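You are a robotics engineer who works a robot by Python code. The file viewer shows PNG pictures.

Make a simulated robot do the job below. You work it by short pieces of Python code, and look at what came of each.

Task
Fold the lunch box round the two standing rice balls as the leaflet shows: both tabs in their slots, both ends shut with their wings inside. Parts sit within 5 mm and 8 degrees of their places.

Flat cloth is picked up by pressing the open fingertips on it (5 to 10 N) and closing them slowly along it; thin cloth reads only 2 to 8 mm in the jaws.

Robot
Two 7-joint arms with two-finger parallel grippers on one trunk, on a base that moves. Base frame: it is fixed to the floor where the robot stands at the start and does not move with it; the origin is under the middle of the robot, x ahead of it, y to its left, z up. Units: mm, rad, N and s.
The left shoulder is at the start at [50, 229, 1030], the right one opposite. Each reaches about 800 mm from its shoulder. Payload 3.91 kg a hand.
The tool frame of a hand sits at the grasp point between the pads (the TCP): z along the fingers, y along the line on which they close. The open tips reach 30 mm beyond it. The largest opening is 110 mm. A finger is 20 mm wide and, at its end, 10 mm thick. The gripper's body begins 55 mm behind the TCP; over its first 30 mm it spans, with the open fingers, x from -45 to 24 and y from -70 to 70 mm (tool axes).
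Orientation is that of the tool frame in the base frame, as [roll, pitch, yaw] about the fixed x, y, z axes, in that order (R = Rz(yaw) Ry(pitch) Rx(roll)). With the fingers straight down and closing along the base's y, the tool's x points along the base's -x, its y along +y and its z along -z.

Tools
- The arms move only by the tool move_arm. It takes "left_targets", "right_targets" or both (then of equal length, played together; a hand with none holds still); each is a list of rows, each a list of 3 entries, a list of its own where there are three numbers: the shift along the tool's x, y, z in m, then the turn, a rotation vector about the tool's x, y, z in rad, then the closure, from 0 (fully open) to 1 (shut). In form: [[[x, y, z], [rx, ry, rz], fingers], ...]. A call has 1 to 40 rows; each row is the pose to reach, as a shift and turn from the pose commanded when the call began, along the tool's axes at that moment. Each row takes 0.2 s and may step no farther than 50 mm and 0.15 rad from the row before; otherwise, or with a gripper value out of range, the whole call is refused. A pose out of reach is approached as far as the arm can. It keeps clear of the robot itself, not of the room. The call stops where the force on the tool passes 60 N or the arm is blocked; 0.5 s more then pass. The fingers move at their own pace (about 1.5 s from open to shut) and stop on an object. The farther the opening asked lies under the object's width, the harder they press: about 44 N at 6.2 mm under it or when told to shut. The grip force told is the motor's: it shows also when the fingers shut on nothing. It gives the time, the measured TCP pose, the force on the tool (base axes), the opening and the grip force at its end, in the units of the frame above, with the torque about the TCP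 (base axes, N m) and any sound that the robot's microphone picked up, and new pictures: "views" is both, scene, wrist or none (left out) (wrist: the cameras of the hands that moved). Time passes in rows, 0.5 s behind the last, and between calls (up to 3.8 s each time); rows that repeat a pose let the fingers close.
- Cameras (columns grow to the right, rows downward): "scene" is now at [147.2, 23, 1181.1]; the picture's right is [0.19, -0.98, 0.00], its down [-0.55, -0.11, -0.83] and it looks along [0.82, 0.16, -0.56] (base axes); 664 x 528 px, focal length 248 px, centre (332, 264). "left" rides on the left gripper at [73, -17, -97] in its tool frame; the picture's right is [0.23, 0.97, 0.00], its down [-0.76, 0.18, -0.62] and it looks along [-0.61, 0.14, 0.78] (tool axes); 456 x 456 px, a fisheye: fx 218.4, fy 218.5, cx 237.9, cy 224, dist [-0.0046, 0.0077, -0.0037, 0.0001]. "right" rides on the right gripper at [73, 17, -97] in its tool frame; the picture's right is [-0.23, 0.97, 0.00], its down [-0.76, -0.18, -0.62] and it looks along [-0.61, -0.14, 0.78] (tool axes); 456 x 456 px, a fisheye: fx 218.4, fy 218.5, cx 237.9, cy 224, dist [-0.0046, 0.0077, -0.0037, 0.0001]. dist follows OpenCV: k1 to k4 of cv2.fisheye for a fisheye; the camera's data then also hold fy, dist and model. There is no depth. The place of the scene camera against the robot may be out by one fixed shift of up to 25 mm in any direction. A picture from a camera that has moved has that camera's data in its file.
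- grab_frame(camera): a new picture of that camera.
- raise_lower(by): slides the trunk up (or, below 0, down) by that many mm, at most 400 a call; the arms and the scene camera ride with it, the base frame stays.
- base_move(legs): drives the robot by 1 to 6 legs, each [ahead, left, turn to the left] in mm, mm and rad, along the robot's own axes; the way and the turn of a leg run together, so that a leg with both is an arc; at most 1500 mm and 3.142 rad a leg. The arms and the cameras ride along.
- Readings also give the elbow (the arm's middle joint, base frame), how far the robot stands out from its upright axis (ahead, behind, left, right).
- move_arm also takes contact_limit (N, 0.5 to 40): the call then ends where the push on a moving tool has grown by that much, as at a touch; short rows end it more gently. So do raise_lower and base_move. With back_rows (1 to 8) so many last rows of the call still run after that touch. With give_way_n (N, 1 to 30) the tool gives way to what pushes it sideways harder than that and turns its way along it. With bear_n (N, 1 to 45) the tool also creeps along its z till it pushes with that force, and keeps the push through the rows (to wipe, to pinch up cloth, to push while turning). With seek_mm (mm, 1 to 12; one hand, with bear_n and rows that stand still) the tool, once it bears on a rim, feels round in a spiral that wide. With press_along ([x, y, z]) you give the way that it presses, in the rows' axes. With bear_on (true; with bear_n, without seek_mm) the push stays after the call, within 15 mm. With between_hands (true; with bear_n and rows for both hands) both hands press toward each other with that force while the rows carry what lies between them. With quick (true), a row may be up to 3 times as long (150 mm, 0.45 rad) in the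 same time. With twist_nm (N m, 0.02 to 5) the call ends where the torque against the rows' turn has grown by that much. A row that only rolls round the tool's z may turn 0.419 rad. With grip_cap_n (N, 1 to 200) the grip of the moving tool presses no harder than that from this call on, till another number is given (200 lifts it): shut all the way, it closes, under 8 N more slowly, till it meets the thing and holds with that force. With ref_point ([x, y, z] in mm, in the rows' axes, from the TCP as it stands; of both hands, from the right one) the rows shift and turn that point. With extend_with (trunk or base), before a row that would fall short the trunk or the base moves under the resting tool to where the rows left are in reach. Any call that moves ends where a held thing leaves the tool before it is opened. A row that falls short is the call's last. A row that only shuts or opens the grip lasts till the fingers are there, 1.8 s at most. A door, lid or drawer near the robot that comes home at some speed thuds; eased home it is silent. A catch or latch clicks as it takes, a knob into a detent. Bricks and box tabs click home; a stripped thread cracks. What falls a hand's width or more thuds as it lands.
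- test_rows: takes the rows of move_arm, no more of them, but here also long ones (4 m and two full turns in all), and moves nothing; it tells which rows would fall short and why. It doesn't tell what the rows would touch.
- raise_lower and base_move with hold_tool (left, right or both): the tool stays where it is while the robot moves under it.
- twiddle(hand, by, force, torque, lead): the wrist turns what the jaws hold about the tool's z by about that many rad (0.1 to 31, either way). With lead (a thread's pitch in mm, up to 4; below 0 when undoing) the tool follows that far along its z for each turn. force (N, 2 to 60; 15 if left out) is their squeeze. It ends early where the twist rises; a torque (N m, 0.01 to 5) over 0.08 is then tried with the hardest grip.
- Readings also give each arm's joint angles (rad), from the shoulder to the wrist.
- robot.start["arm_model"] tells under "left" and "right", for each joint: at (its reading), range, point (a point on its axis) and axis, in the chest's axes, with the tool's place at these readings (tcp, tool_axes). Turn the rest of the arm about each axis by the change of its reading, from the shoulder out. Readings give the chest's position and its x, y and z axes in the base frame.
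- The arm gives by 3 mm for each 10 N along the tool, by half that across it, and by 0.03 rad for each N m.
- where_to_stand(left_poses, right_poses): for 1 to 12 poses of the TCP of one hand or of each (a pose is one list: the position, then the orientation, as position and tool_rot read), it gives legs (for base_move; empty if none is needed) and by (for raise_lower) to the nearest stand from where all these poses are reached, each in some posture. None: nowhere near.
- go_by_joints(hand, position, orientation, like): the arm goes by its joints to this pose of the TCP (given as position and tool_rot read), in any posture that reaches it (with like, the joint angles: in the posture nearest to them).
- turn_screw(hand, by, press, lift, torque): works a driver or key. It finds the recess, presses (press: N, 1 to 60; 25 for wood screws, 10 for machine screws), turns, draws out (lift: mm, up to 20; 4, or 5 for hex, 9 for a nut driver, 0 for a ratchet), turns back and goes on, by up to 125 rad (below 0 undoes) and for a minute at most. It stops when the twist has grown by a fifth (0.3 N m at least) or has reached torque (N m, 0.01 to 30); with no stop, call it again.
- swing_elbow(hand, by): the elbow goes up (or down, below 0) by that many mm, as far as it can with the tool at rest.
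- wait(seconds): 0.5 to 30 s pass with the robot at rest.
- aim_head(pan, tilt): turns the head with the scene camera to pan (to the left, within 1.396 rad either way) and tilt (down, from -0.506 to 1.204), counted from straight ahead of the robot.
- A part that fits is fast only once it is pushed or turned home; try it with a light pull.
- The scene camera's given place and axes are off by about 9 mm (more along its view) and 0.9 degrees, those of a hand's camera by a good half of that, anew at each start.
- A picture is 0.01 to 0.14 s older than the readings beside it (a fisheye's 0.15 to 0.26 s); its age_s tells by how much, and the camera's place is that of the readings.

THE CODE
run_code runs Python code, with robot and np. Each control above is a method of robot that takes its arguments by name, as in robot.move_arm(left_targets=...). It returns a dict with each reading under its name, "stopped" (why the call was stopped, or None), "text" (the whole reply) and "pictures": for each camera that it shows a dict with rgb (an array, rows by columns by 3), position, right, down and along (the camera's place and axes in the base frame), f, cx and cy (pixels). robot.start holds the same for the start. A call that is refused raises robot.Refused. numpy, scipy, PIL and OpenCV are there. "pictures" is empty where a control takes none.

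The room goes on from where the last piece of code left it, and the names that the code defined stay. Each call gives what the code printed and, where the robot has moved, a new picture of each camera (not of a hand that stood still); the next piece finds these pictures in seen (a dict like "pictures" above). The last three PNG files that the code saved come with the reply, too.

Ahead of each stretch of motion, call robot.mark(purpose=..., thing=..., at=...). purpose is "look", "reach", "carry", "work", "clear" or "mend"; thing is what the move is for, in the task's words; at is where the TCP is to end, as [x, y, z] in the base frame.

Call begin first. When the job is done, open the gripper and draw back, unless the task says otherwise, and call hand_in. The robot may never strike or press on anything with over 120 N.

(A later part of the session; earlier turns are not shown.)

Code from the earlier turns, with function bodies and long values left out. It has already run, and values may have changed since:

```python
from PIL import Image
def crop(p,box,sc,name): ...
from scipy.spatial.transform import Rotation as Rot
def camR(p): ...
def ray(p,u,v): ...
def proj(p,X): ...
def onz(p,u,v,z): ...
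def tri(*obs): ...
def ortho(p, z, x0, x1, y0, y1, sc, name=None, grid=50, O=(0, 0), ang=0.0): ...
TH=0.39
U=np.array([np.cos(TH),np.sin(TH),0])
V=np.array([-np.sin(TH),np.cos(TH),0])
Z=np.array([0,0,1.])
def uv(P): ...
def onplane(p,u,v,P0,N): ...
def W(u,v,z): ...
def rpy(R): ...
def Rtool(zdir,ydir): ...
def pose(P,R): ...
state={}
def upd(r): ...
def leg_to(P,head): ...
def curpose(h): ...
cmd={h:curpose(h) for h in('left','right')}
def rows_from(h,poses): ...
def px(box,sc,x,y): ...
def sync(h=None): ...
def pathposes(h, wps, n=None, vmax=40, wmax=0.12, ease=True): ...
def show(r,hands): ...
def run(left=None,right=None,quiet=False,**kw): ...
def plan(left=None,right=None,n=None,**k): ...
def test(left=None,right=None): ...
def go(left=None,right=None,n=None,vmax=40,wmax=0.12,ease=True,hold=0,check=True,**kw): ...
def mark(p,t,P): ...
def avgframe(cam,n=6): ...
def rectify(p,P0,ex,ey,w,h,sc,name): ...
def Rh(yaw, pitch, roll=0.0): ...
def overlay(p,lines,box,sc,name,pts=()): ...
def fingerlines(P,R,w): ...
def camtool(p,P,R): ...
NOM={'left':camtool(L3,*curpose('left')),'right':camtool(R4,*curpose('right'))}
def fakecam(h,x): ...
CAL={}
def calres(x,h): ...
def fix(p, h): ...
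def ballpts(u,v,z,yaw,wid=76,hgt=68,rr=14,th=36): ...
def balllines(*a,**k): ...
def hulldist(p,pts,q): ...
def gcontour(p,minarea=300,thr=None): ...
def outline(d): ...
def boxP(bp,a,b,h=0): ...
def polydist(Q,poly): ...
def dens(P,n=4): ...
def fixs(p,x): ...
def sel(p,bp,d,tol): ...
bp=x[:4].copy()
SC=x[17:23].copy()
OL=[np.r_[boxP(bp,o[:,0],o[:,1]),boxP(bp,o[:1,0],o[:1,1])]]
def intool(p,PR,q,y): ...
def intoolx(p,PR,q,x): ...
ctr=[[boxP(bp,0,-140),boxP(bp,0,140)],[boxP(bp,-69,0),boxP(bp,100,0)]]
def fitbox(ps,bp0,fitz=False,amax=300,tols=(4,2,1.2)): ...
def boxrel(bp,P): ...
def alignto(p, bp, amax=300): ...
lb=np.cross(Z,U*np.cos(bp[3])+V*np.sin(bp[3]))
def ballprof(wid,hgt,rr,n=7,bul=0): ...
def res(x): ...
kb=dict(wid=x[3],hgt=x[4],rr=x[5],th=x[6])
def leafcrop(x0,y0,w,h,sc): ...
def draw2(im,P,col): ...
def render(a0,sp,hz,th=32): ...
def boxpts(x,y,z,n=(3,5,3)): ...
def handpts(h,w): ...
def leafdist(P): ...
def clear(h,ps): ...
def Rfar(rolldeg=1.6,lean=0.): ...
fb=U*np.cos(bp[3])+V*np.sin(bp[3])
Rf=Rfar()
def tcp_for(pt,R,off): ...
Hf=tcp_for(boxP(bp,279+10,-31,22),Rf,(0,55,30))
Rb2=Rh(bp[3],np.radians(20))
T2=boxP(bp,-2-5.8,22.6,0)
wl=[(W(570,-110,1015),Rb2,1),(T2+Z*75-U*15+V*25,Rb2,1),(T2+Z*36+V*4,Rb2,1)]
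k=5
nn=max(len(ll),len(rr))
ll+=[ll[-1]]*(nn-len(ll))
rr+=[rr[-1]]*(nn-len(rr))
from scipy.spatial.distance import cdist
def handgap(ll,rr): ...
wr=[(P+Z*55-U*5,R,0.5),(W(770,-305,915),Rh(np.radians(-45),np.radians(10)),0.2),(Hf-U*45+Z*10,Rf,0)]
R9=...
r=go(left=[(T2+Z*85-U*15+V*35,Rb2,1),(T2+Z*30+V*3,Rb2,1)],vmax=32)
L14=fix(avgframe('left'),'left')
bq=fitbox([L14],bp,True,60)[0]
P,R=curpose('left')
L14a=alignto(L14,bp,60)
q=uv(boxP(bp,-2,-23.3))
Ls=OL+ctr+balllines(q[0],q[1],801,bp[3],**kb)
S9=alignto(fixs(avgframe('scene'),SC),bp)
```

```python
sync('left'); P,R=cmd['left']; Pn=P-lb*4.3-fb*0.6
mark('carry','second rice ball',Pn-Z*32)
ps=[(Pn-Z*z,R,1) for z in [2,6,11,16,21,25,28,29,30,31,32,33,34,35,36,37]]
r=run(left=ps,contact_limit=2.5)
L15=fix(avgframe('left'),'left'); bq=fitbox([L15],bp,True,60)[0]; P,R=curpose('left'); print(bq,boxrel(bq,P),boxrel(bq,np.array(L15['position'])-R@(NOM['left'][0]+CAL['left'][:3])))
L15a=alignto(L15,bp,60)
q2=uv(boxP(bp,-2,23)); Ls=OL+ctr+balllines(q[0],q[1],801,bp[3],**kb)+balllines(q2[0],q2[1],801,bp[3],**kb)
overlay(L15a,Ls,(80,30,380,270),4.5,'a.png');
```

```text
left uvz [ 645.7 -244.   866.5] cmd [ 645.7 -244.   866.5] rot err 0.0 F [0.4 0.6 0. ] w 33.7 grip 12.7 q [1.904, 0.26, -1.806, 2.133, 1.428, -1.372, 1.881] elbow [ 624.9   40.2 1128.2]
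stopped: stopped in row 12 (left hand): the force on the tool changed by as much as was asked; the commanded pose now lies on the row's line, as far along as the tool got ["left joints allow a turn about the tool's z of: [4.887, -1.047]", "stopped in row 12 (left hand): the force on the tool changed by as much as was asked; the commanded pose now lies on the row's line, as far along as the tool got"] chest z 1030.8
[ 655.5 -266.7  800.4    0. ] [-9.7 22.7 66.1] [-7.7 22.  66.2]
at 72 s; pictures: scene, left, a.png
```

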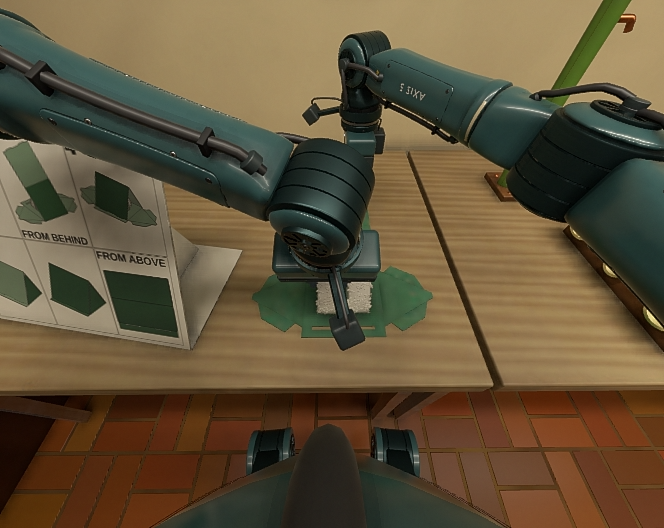

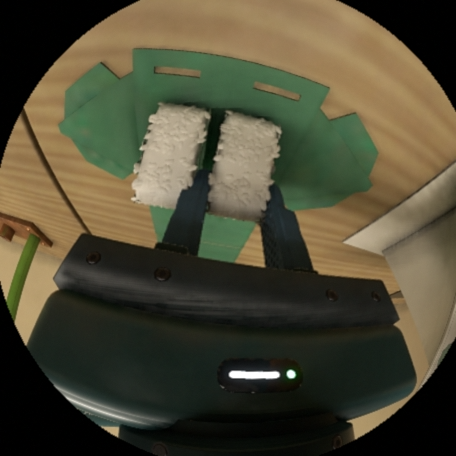

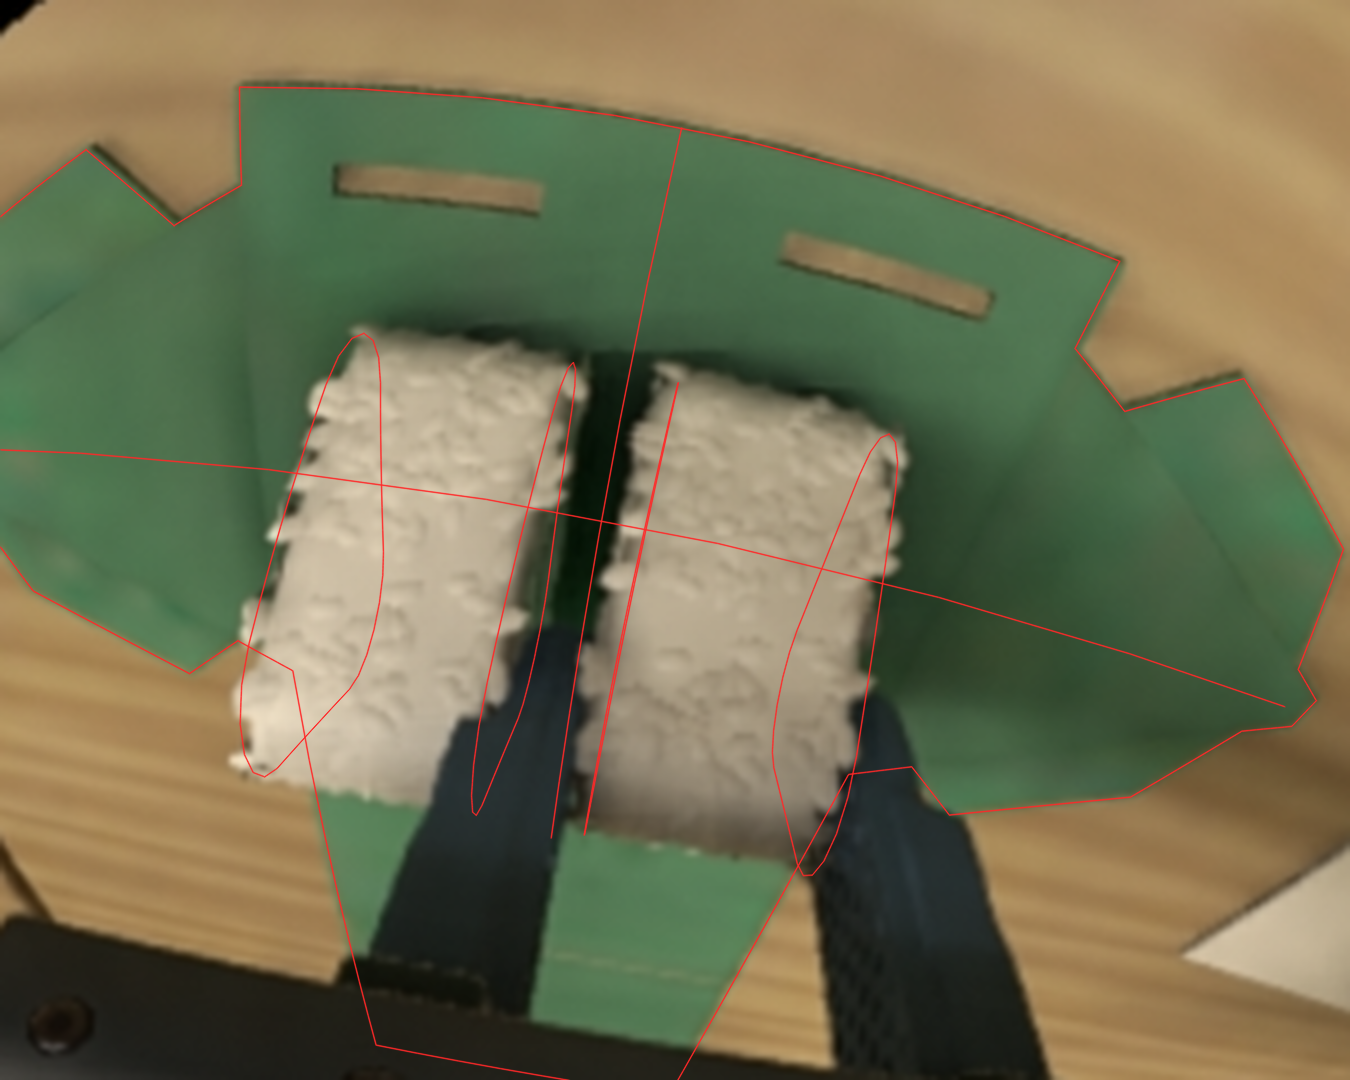

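```python
sync('left'); P,R=cmd['left']
mark('clear','second rice ball',P+Z*36)
c=0.657
r=run(left=[(P+lb*0.3,R,c),(P+lb*0.7,R,c),(P+lb*1.0,R,c),(P+lb*1.0,R,c),(P+lb*1.0,R,c)])
```

```text
left uvz [ 645.7 -244.   866.5] cmd [ 645.7 -243.   866.5] rot err 0.0 F [0.5 0.6 1.1] w 37.7 grip 0.0 q [1.904, 0.26, -1.806, 2.133, 1.428, -1.372, 1.881] elbow [ 624.9   40.2 1128.2]
stopped: None ["left joints allow a turn about the tool's z of: [4.887, -1.047]"] chest z 1030.8
at 73 s; pictures: scene, left
```

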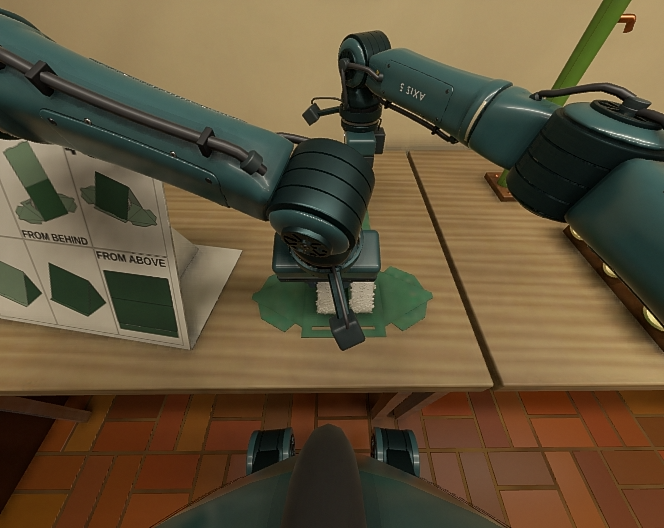

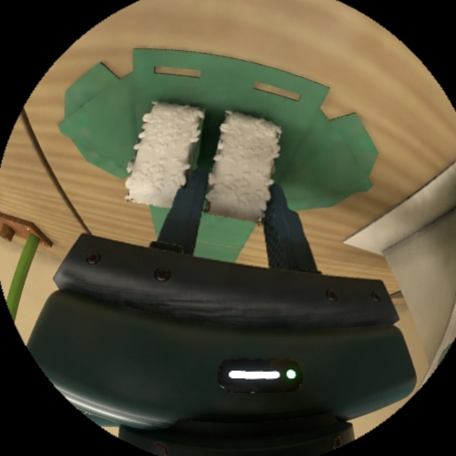

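```python
sync('left'); P,R=cmd['left']
Rhold=Rh(bp[3],np.radians(30))
Hh=tcp_for(boxP(bp,-14,-1.5,8),Rhold,(10,0,30))
mark('reach','floor of the box',Hh)
up1=[(P+Z*z+lb*0.8,R,c) for z in(6,16,27,36)]
r=run(left=up1+[(P+Z*42+lb*-3,R,0.3),(P+Z*42-lb*12-fb*3,Rh(bp[3],np.radians(24)),0.08),(P+Z*40-lb*21-fb*6,Rh(bp[3],np.radians(28)),0.08),(P+Z*36-lb*23.5-fb*8,Rhold,0.08),(P+Z*36-lb*23.5-fb*8,Rhold,0.08)])
L16=fix(avgframe('left'),'left'); bq=fitbox([L16],bp,True,60)[0]; P,R=curpose('left'); print(bq,boxrel(bq,P),boxrel(bq,np.array(L16['position'])-R@(NOM['left'][0]+CAL['left'][:3])))
L16a=alignto(L16,bp,60)
q=uv(boxP(bp,-2,-22.1));q2=uv(boxP(bp,-2,22.1)); Lb=OL+ctr+balllines(q[0],q[1],801,bp[3],**kb)+balllines(q2[0],q2[1],801,bp[3],**kb)
overlay(L16a,Lb,(100,30,400,270),4.5,'a.png');
```

```text
left uvz [ 638.1 -268.8  903.9] cmd [ 637.8 -267.6  902.5] rot err 0.4 F [-1.2 -0.2 -0.5] w 101.8 grip 0.1 q [2.0, 0.147, -1.756, 2.159, 1.379, -1.461, 2.025] elbow [ 618.3    8.3 1156.2]
stopped: None ["left joints allow a turn about the tool's z of: [5.061, -1.047]"] chest z 1030.8
[ 655.9 -266.8  800.1    0. ] [-17.8  -1.9 103.8] [-17.1  -0.9 103.3]
at 75 s; pictures: scene, left, a.png
```

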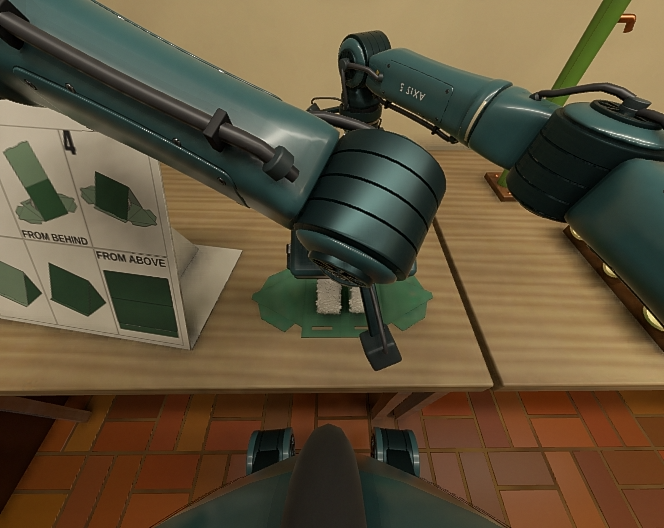

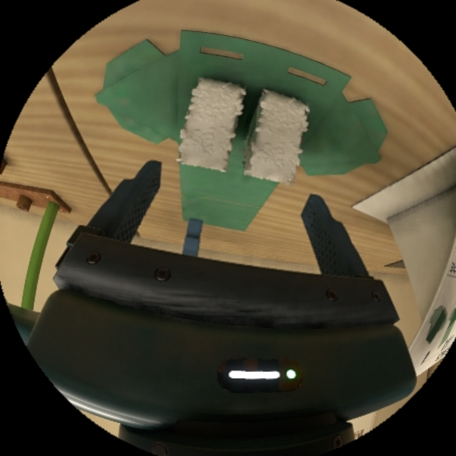

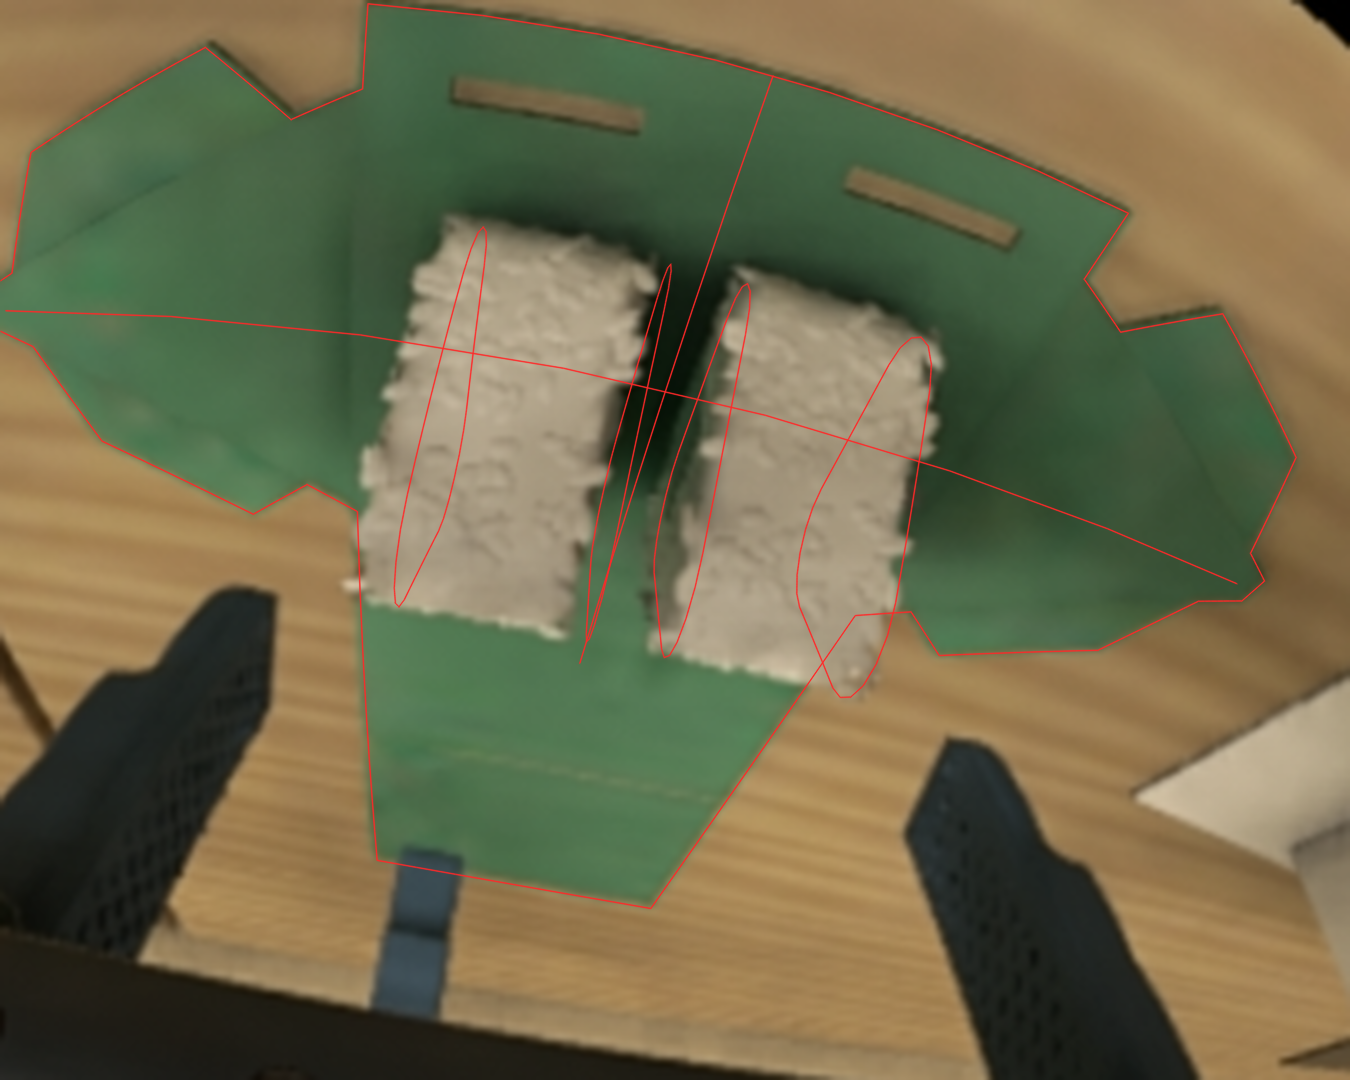

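```python
sync('left'); P,R=cmd['left']
err=boxrel(bp,P)-np.array([-17.2,-1.2,boxrel(bp,P)[2]]); print(err)
Hh=tcp_for(boxP(bp,-4,0,4),Rhold,(10,0,30))+fb*err[0]+lb*err[1]
mark('mend','first rice ball',Hh)
r=go(left=[(Hh,Rhold,0.08)],vmax=18)
L17=fix(avgframe('left'),'left'); bq=fitbox([L17],bp,True,60)[0]; P,R=curpose('left'); print(bq,boxrel(bq,P),boxrel(bq,np.array(L17['position'])-R@(NOM['left'][0]+CAL['left'][:3])),boxrel(bp,Hh))
```

```text
[ 0.1 -1.2  0. ]
left uvz [ 646.3 -267.7  834.1] cmd [ 645.  -267.6  836. ] rot err 0.3 F [-0.  1.  1.] w 101.8 grip 0.1 q [1.878, 0.108, -1.916, 2.147, 1.18, -1.388, 2.11] elbow [ 635.6   -3.5 1117.7]
stopped: None ["left joints allow a turn about the tool's z of: [5.236, -1.222]"] chest z 1030.7
[ 654.5 -266.   798.8    0. ] [-8.3 -1.6 35.3] [-8.1 -0.  36.1] [-10.3  -1.2  35. ]
at 77 s; pictures: scene, left
```

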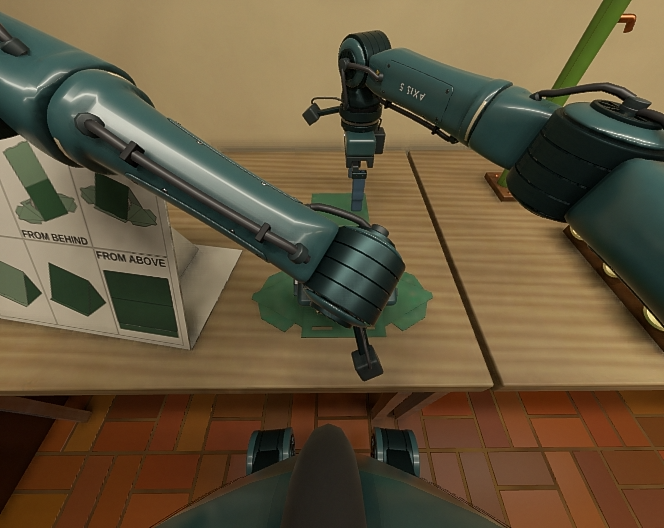

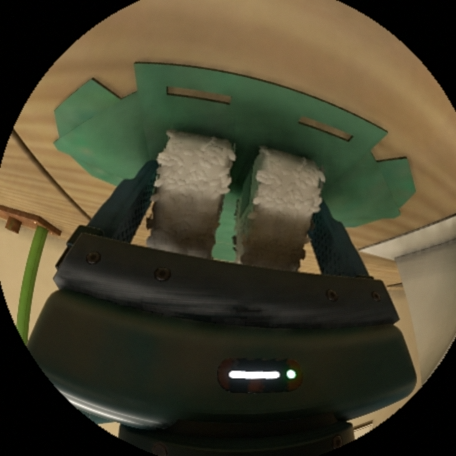

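```python
sync('left'); P,R=cmd['left']
cw=lambda w:1-w/110
mark('mend','first rice ball',P)
r=run(left=[(P,R,cw(w)) for w in(95,90,86,82,78.5,78.5)])
L18=fix(avgframe('left'),'left'); print(fitbox([L18],bp,True,60)[0])
L18a=alignto(L18,bp,60); overlay(L18a,Lb,(100,30,400,280),4.5,'a.png');
```

```text
left uvz [ 646.2 -267.8  834.2] cmd [ 646.3 -267.7  834.1] rot err 0.0 F [ 0.3 -0.  -0.3] w 80.6 grip 0.1 q [1.878, 0.108, -1.916, 2.147, 1.18, -1.388, 2.11] elbow [ 635.6   -3.5 1117.7]
stopped: None ["left joints allow a turn about the tool's z of: [5.236, -1.222]"] chest z 1030.7
[ 653.9 -265.9  800.6    0. ]
at 80 s; pictures: scene, left, a.png
```

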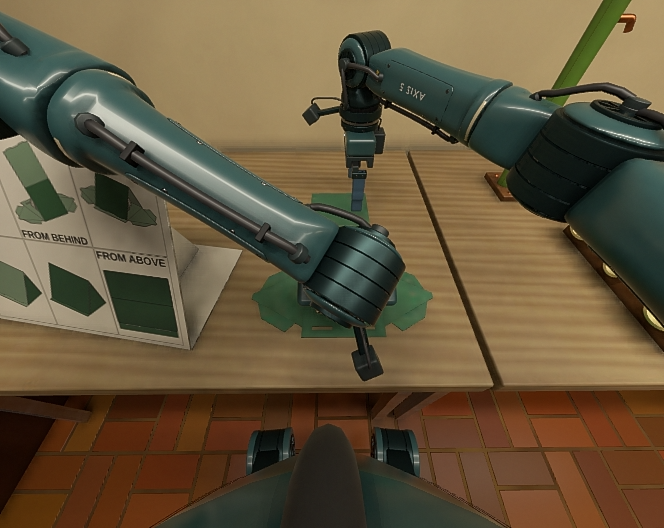

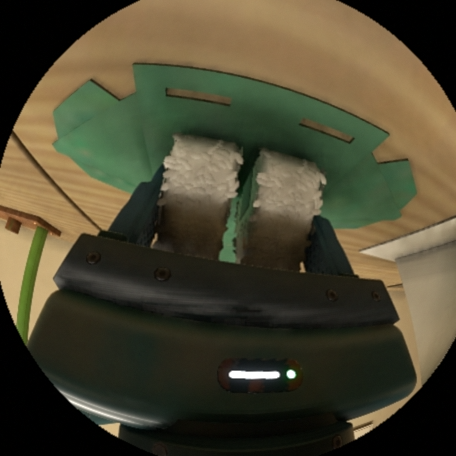

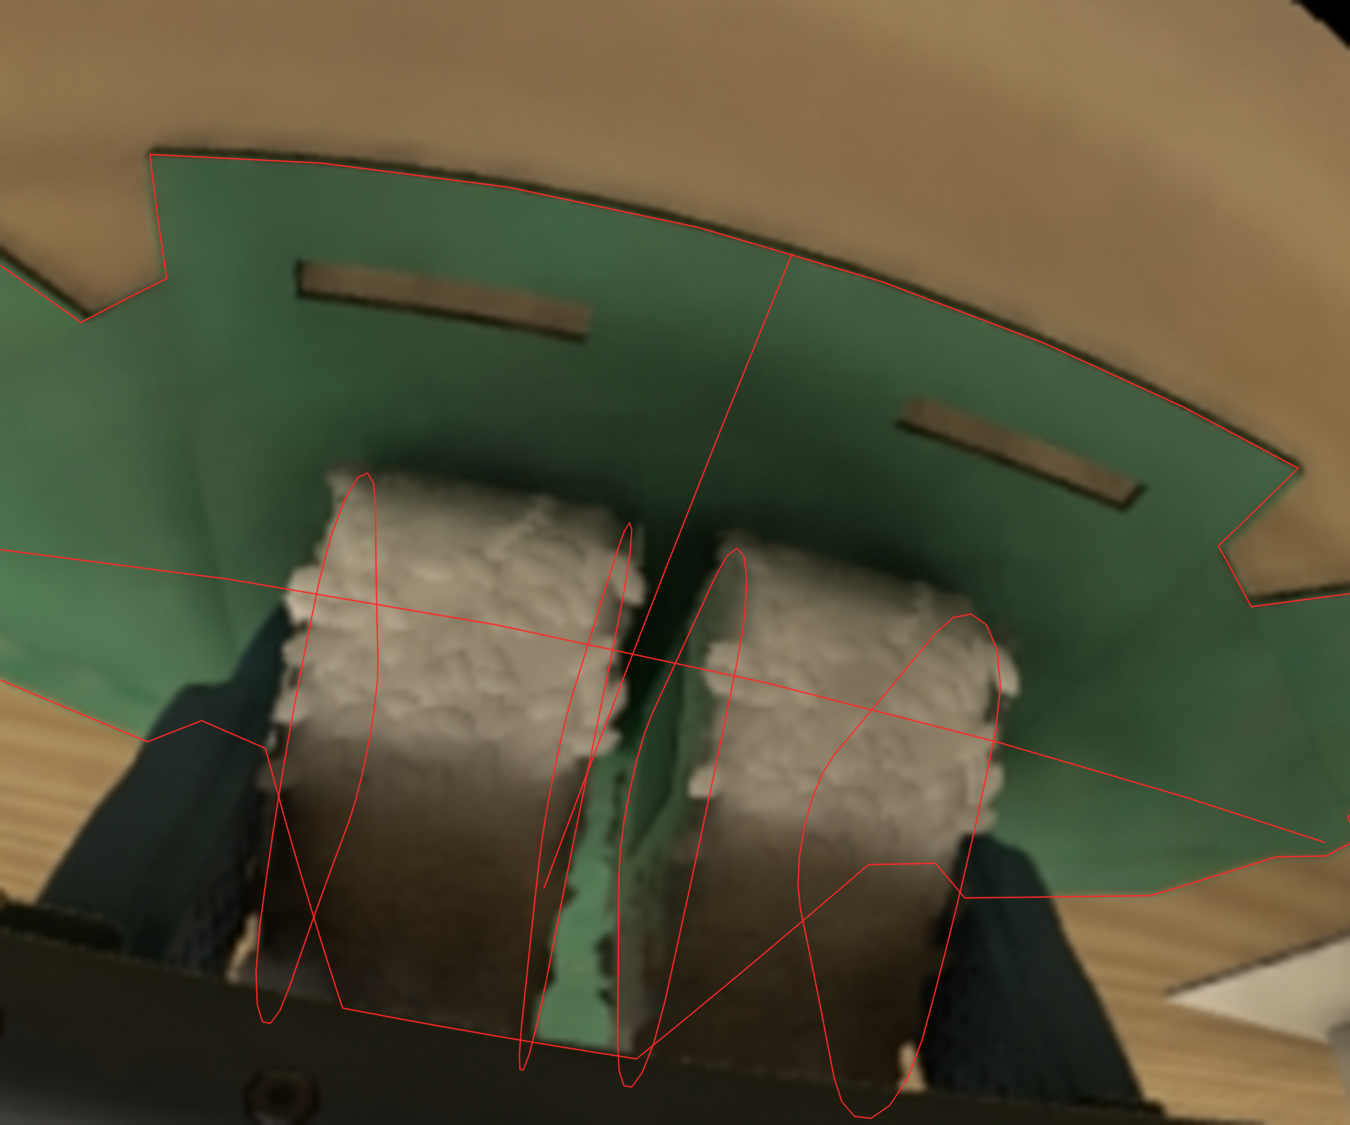

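```python
sync(); P,R=cmd['left']
mark('work','floor of the box',P-Z*3)
r=run(left=[(P,R,cw(95))],quiet=True)
r=run(left=[(P-Z*1.5,R,cw(95))]+[(P-Z*1.5,R,cw(95))]*6,bear_n=10,press_along=[float(a) for a in R.T@(-Z)],bear_on=True)
sync('right')
Tf=tcp_for(boxP(bp,278+4,-31,-1),Rf,(0,54.85,30))
mark('reach','back wall of the box',Tf)
ps=pathposes('right',[(Tf+Z*5,Rf,0)],vmax=12)+[(Tf+Z*z,Rf,0) for z in np.arange(4,-5.1,-1)]
r=run(right=ps,contact_limit=2.5)
print(r['left_ft_force'])
P,R=curpose('right'); print('pad edge',boxrel(bp,P+R@np.array([0,54.85,30])),'near',boxrel(bp,P+R@np.array([0,-54.85,30])))
R10=fix(avgframe('right'),'right'); crop(R10,(270,110,380,220),9,'a.png')
```

```text
left uvz [ 645.6 -266.9  833.4] cmd [ 645.6 -266.9  833.4] rot err 0.0 F [-0.8  2.   9.2] w 94.5 grip 0.6 q [1.873, 0.105, -1.92, 2.147, 1.171, -1.393, 2.115] elbow [ 636.3   -6.4 1116.4]
stopped: None ["left joints allow a turn about the tool's z of: [5.236, -1.222]"] chest z 1030.7
right uvz [ 884.3 -297.1  830.7] cmd [ 884.3 -297.1  830.7] rot err 0.0 F [ 0.1  0.9 -0.3] w 109.7 grip 0.1 q [1.503, 0.084, -1.449, 0.813, -1.681, 1.625, -0.845] elbow [ 652.4 -480.  1014.8]
stopped: stopped in row 11 (right hand): the force on the tool changed by as much as was asked; the commanded pose now lies on the row's line, as far along as the tool got ["right joints allow a turn about the tool's z of: [3.84, -2.094]", "stopped in row 11 (right hand): the force on the tool changed by as much as was asked; the commanded pose now lies on the row's line, as far along as the tool got"] chest z 1030.7
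[-1.0, 0.2, 9.7]
pad edge [283.1 -31.5  -1.6] near [173.4 -31.8   1.1]
at 85 s; pictures: scene, right, left, a.png
```

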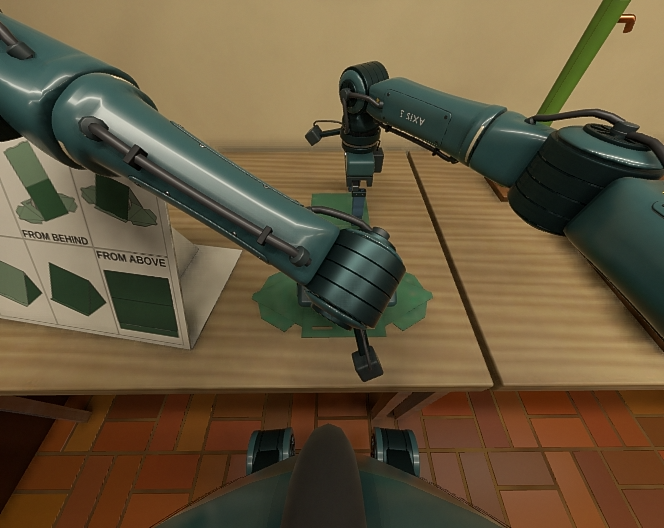

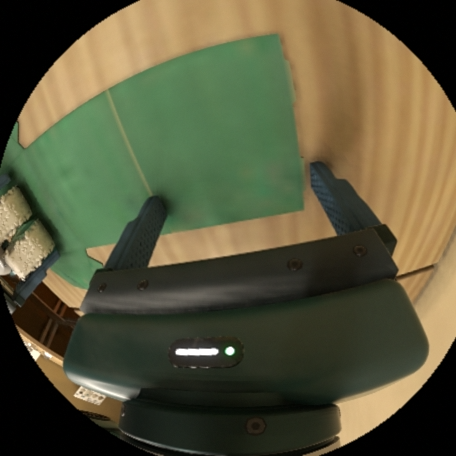

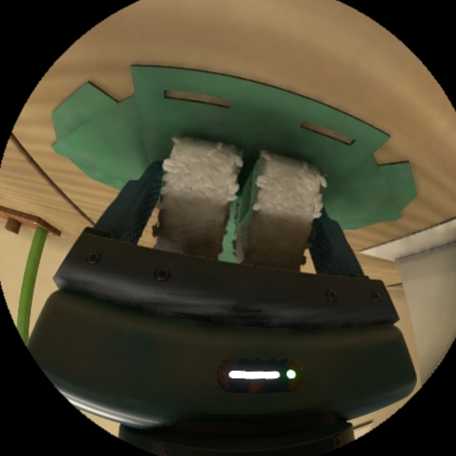

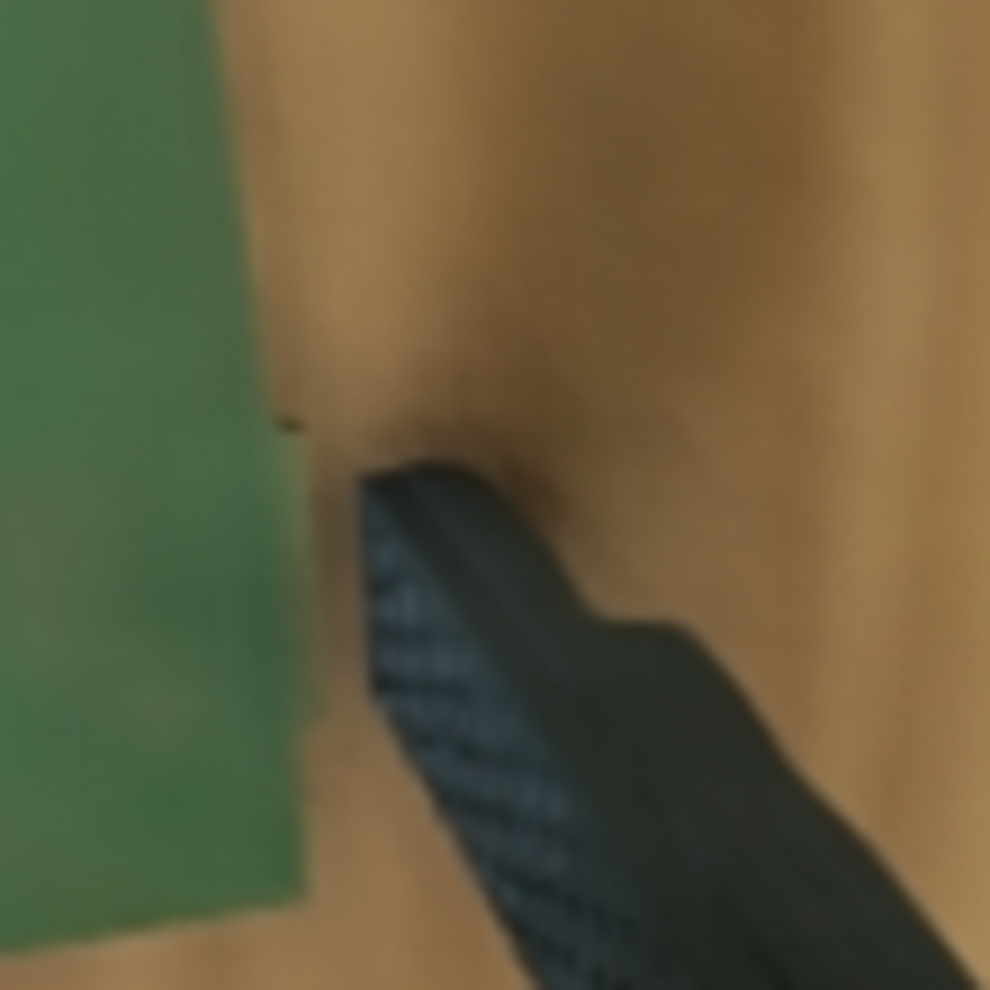

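```python
sync('right'); P,R=cmd['right']
mark('work','back wall of the box',P-fb*5)
pa=lambda R,d:[float(a) for a in R.T@d]
ps=[(P-fb*min(3.5,0.9*(i+1))-Z*0.5,R,0) for i in range(10)]
r=run(right=ps,bear_n=4,press_along=pa(R,-fb))
print(uv(r['left_ft_force']),r['right_torque'])
P,R=curpose('right'); print('pad edge',boxrel(bp,P+R@np.array([0,54.85,30])))
R10=fix(avgframe('right'),'right'); crop(R10,(270,110,380,220),9,'a.png')
```

```text
right uvz [ 879.6 -297.3  831.3] cmd [ 879.6 -297.3  831.3] rot err 0.0 F [ 3.8 -0.2 -0.4] w 109.7 grip 1.5 q [1.499, 0.103, -1.449, 0.859, -1.682, 1.623, -0.82] elbow [ 650.6 -487.9 1010.7]
stopped: None ["right joints allow a turn about the tool's z of: [3.84, -2.094]"] chest z 1030.7
[-1.8  2.   8.3] [0.06, -0.1, 0.04]
pad edge [278.5 -31.8  -0.8]
at 87 s; pictures: scene, right, a.png
```

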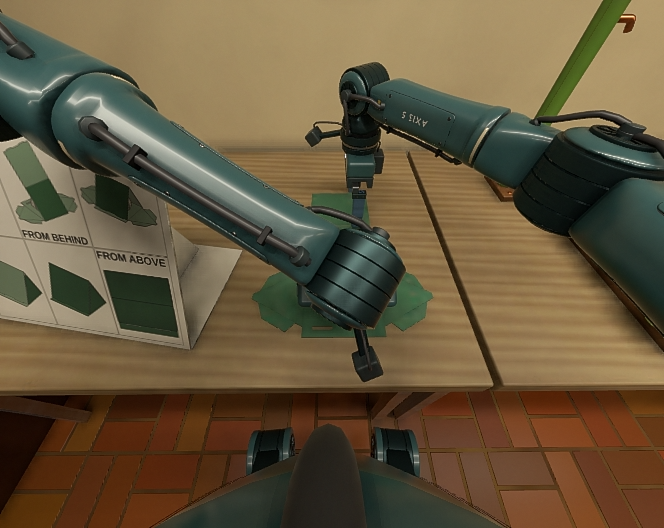

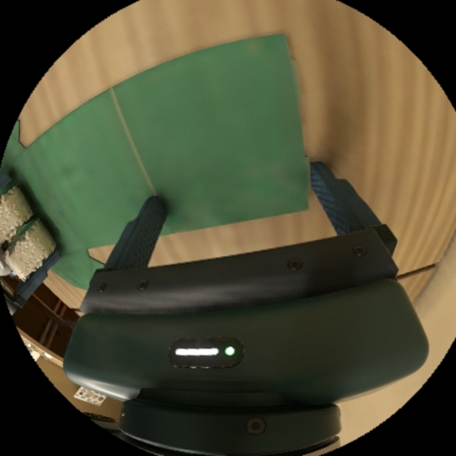

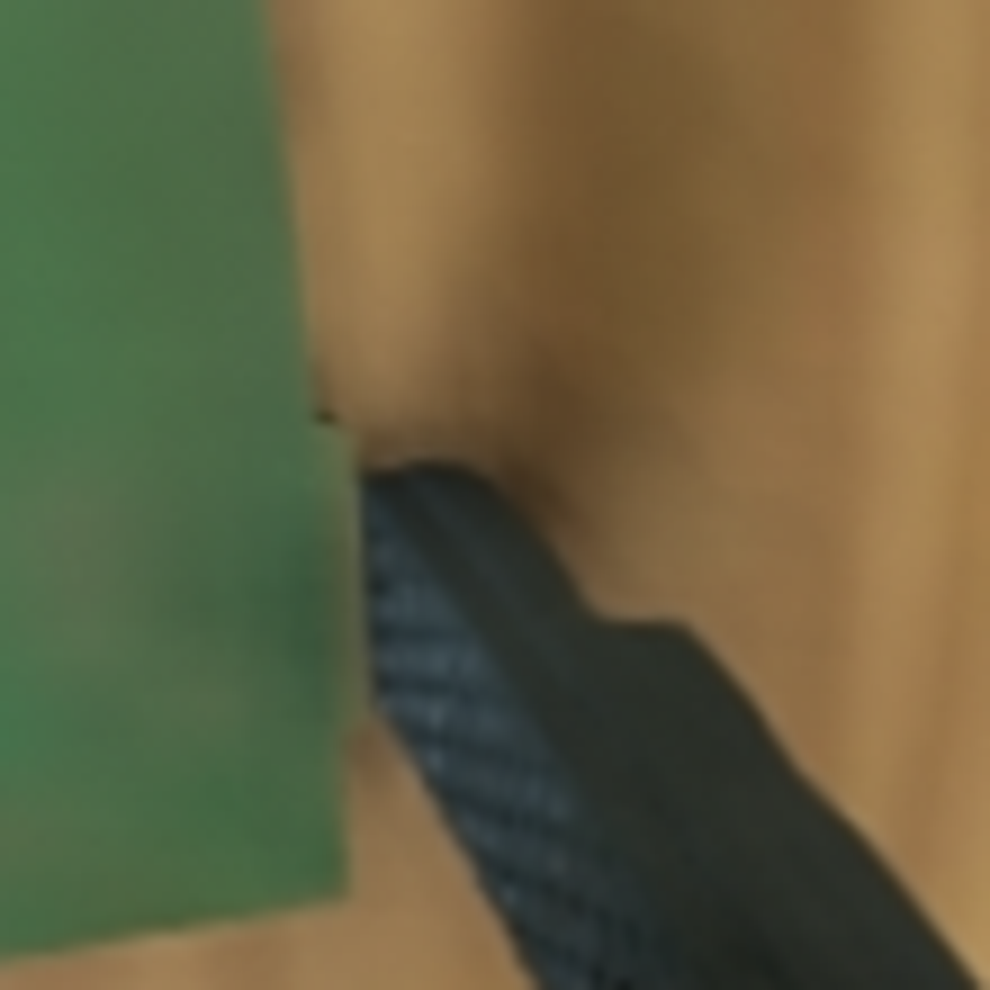

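```python
sync('right'); P,R=cmd['right']
hs=[0.7,1.5,2.5,3.5,5,6.5,8,10,12,14,16,18,20,22,24]
ps=[(P+Z*h-fb*(112-np.sqrt(112**2-h*h))*0.8,R,0) for h in hs]
mark('work','back wall of the box',ps[-1][0])
r=run(right=ps,bear_n=4,press_along=pa(R,-fb))
print(uv(r['left_ft_force']),r['right_torque'])
P,R=curpose('right'); print('pad edge',boxrel(bp,P+R@np.array([0,54.85,30])))
R10=fix(avgframe('right'),'right'); overlay(R10,OL,(0,10,380,290),3.5,'a.png');
```

```text
right uvz [ 875.9 -297.   855.1] cmd [ 875.9 -297.   855.1] rot err 0.0 F [-0.  -0.1 -0.1] w 109.7 grip 0.1 q [1.536, 0.106, -1.435, 0.867, -1.662, 1.669, -0.81] elbow [ 651.4 -490.4 1022.1]
stopped: None ["right joints allow a turn about the tool's z of: [3.84, -2.094]"] chest z 1030.7
[-1.4  1.3  9.1] [-0.03, -0.01, 0.01]
pad edge [274.6 -31.5  22.6]
at 91 s; pictures: scene, right, a.png
```

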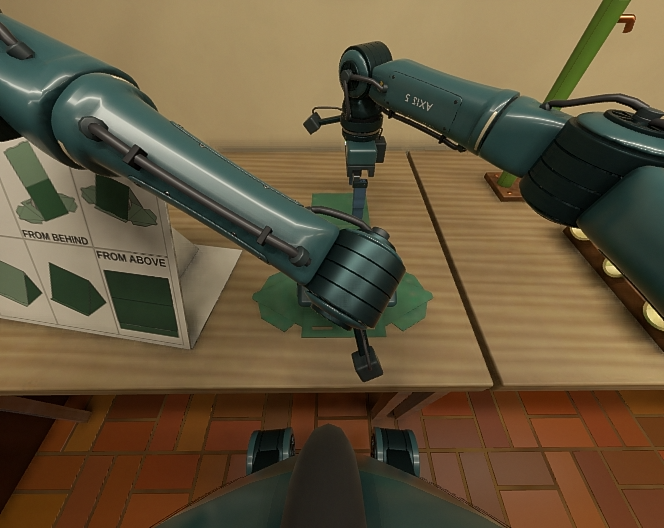

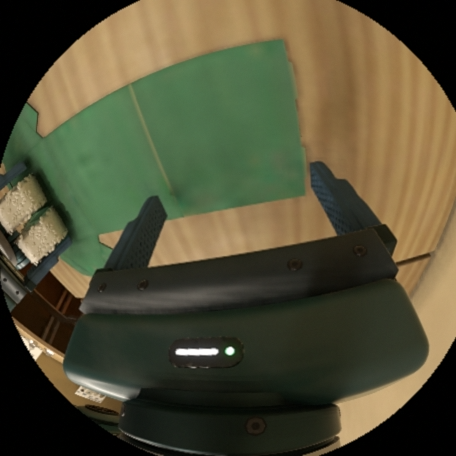

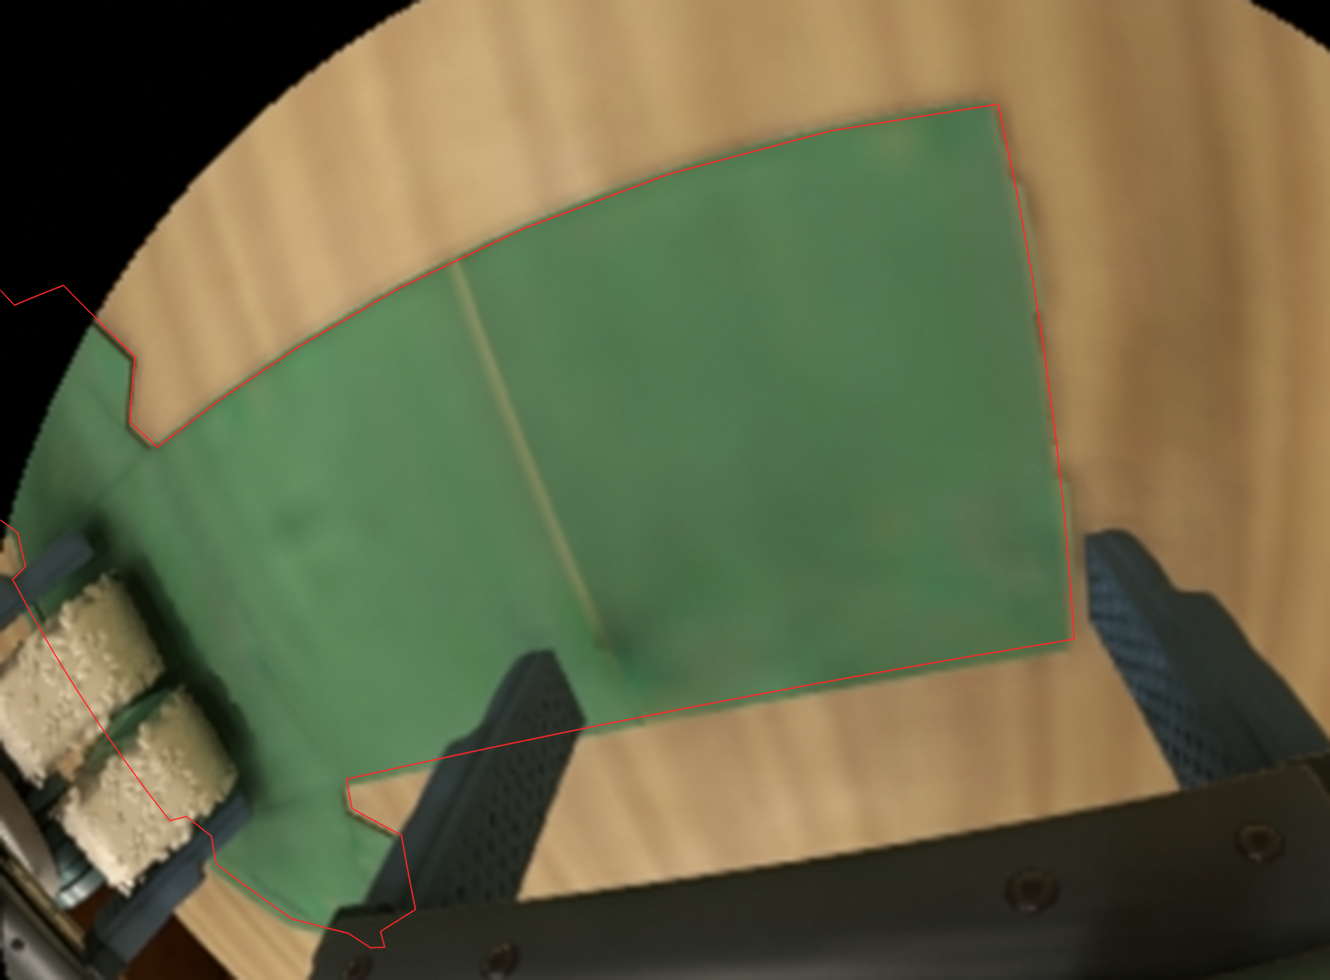

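```python
HW=61.4; AB=55.3; LB=110.3; LF=110.3
def strip(bp,t1,t2):
    A=np.array([AB,0.]);Bq=A+LB*np.array([np.cos(t1),np.sin(t1)]);Cq=Bq+LF*np.array([np.cos(t1+t2),np.sin(t1+t2)]); return A,Bq,Cq
def striplines(bp,t1,t2):
    A,Bq,Cq=strip(bp,t1,t2); f=lambda p,b:boxP(bp,p[0],b,p[1])
    return [[f(A,HW),f(Bq,HW),f(Cq,HW),f(Cq,-HW),f(Bq,-HW),f(A,-HW)],[f(Bq,HW),f(Bq,-HW)]]
R10=fix(avgframe('right',12),'right')
for nm,p in(('before',R9),('now',R10)):
    print(nm,fitbox([p],bp,True)[0])
im1=ortho(R9,801,690,960,-350,-180,3.5,None,10,ang=TH);im2_=ortho(R10,801,690,960,-350,-180,3.5,None,10,ang=TH)
Image.fromarray(np.hstack([im1,im2_])).save('a.png')
S10=fixs(avgframe('scene'),SC); overlay(S10,OL,(295,180,385,240),12,'b.png');overlay(S9,OL,(295,180,385,240),12,'c.png');
```

```text
before [ 655.5 -266.   801.7    0. ]
now [ 653.7 -266.5  805.2    0. ]
at 91 s; pictures: a.png, b.png, c.png
```

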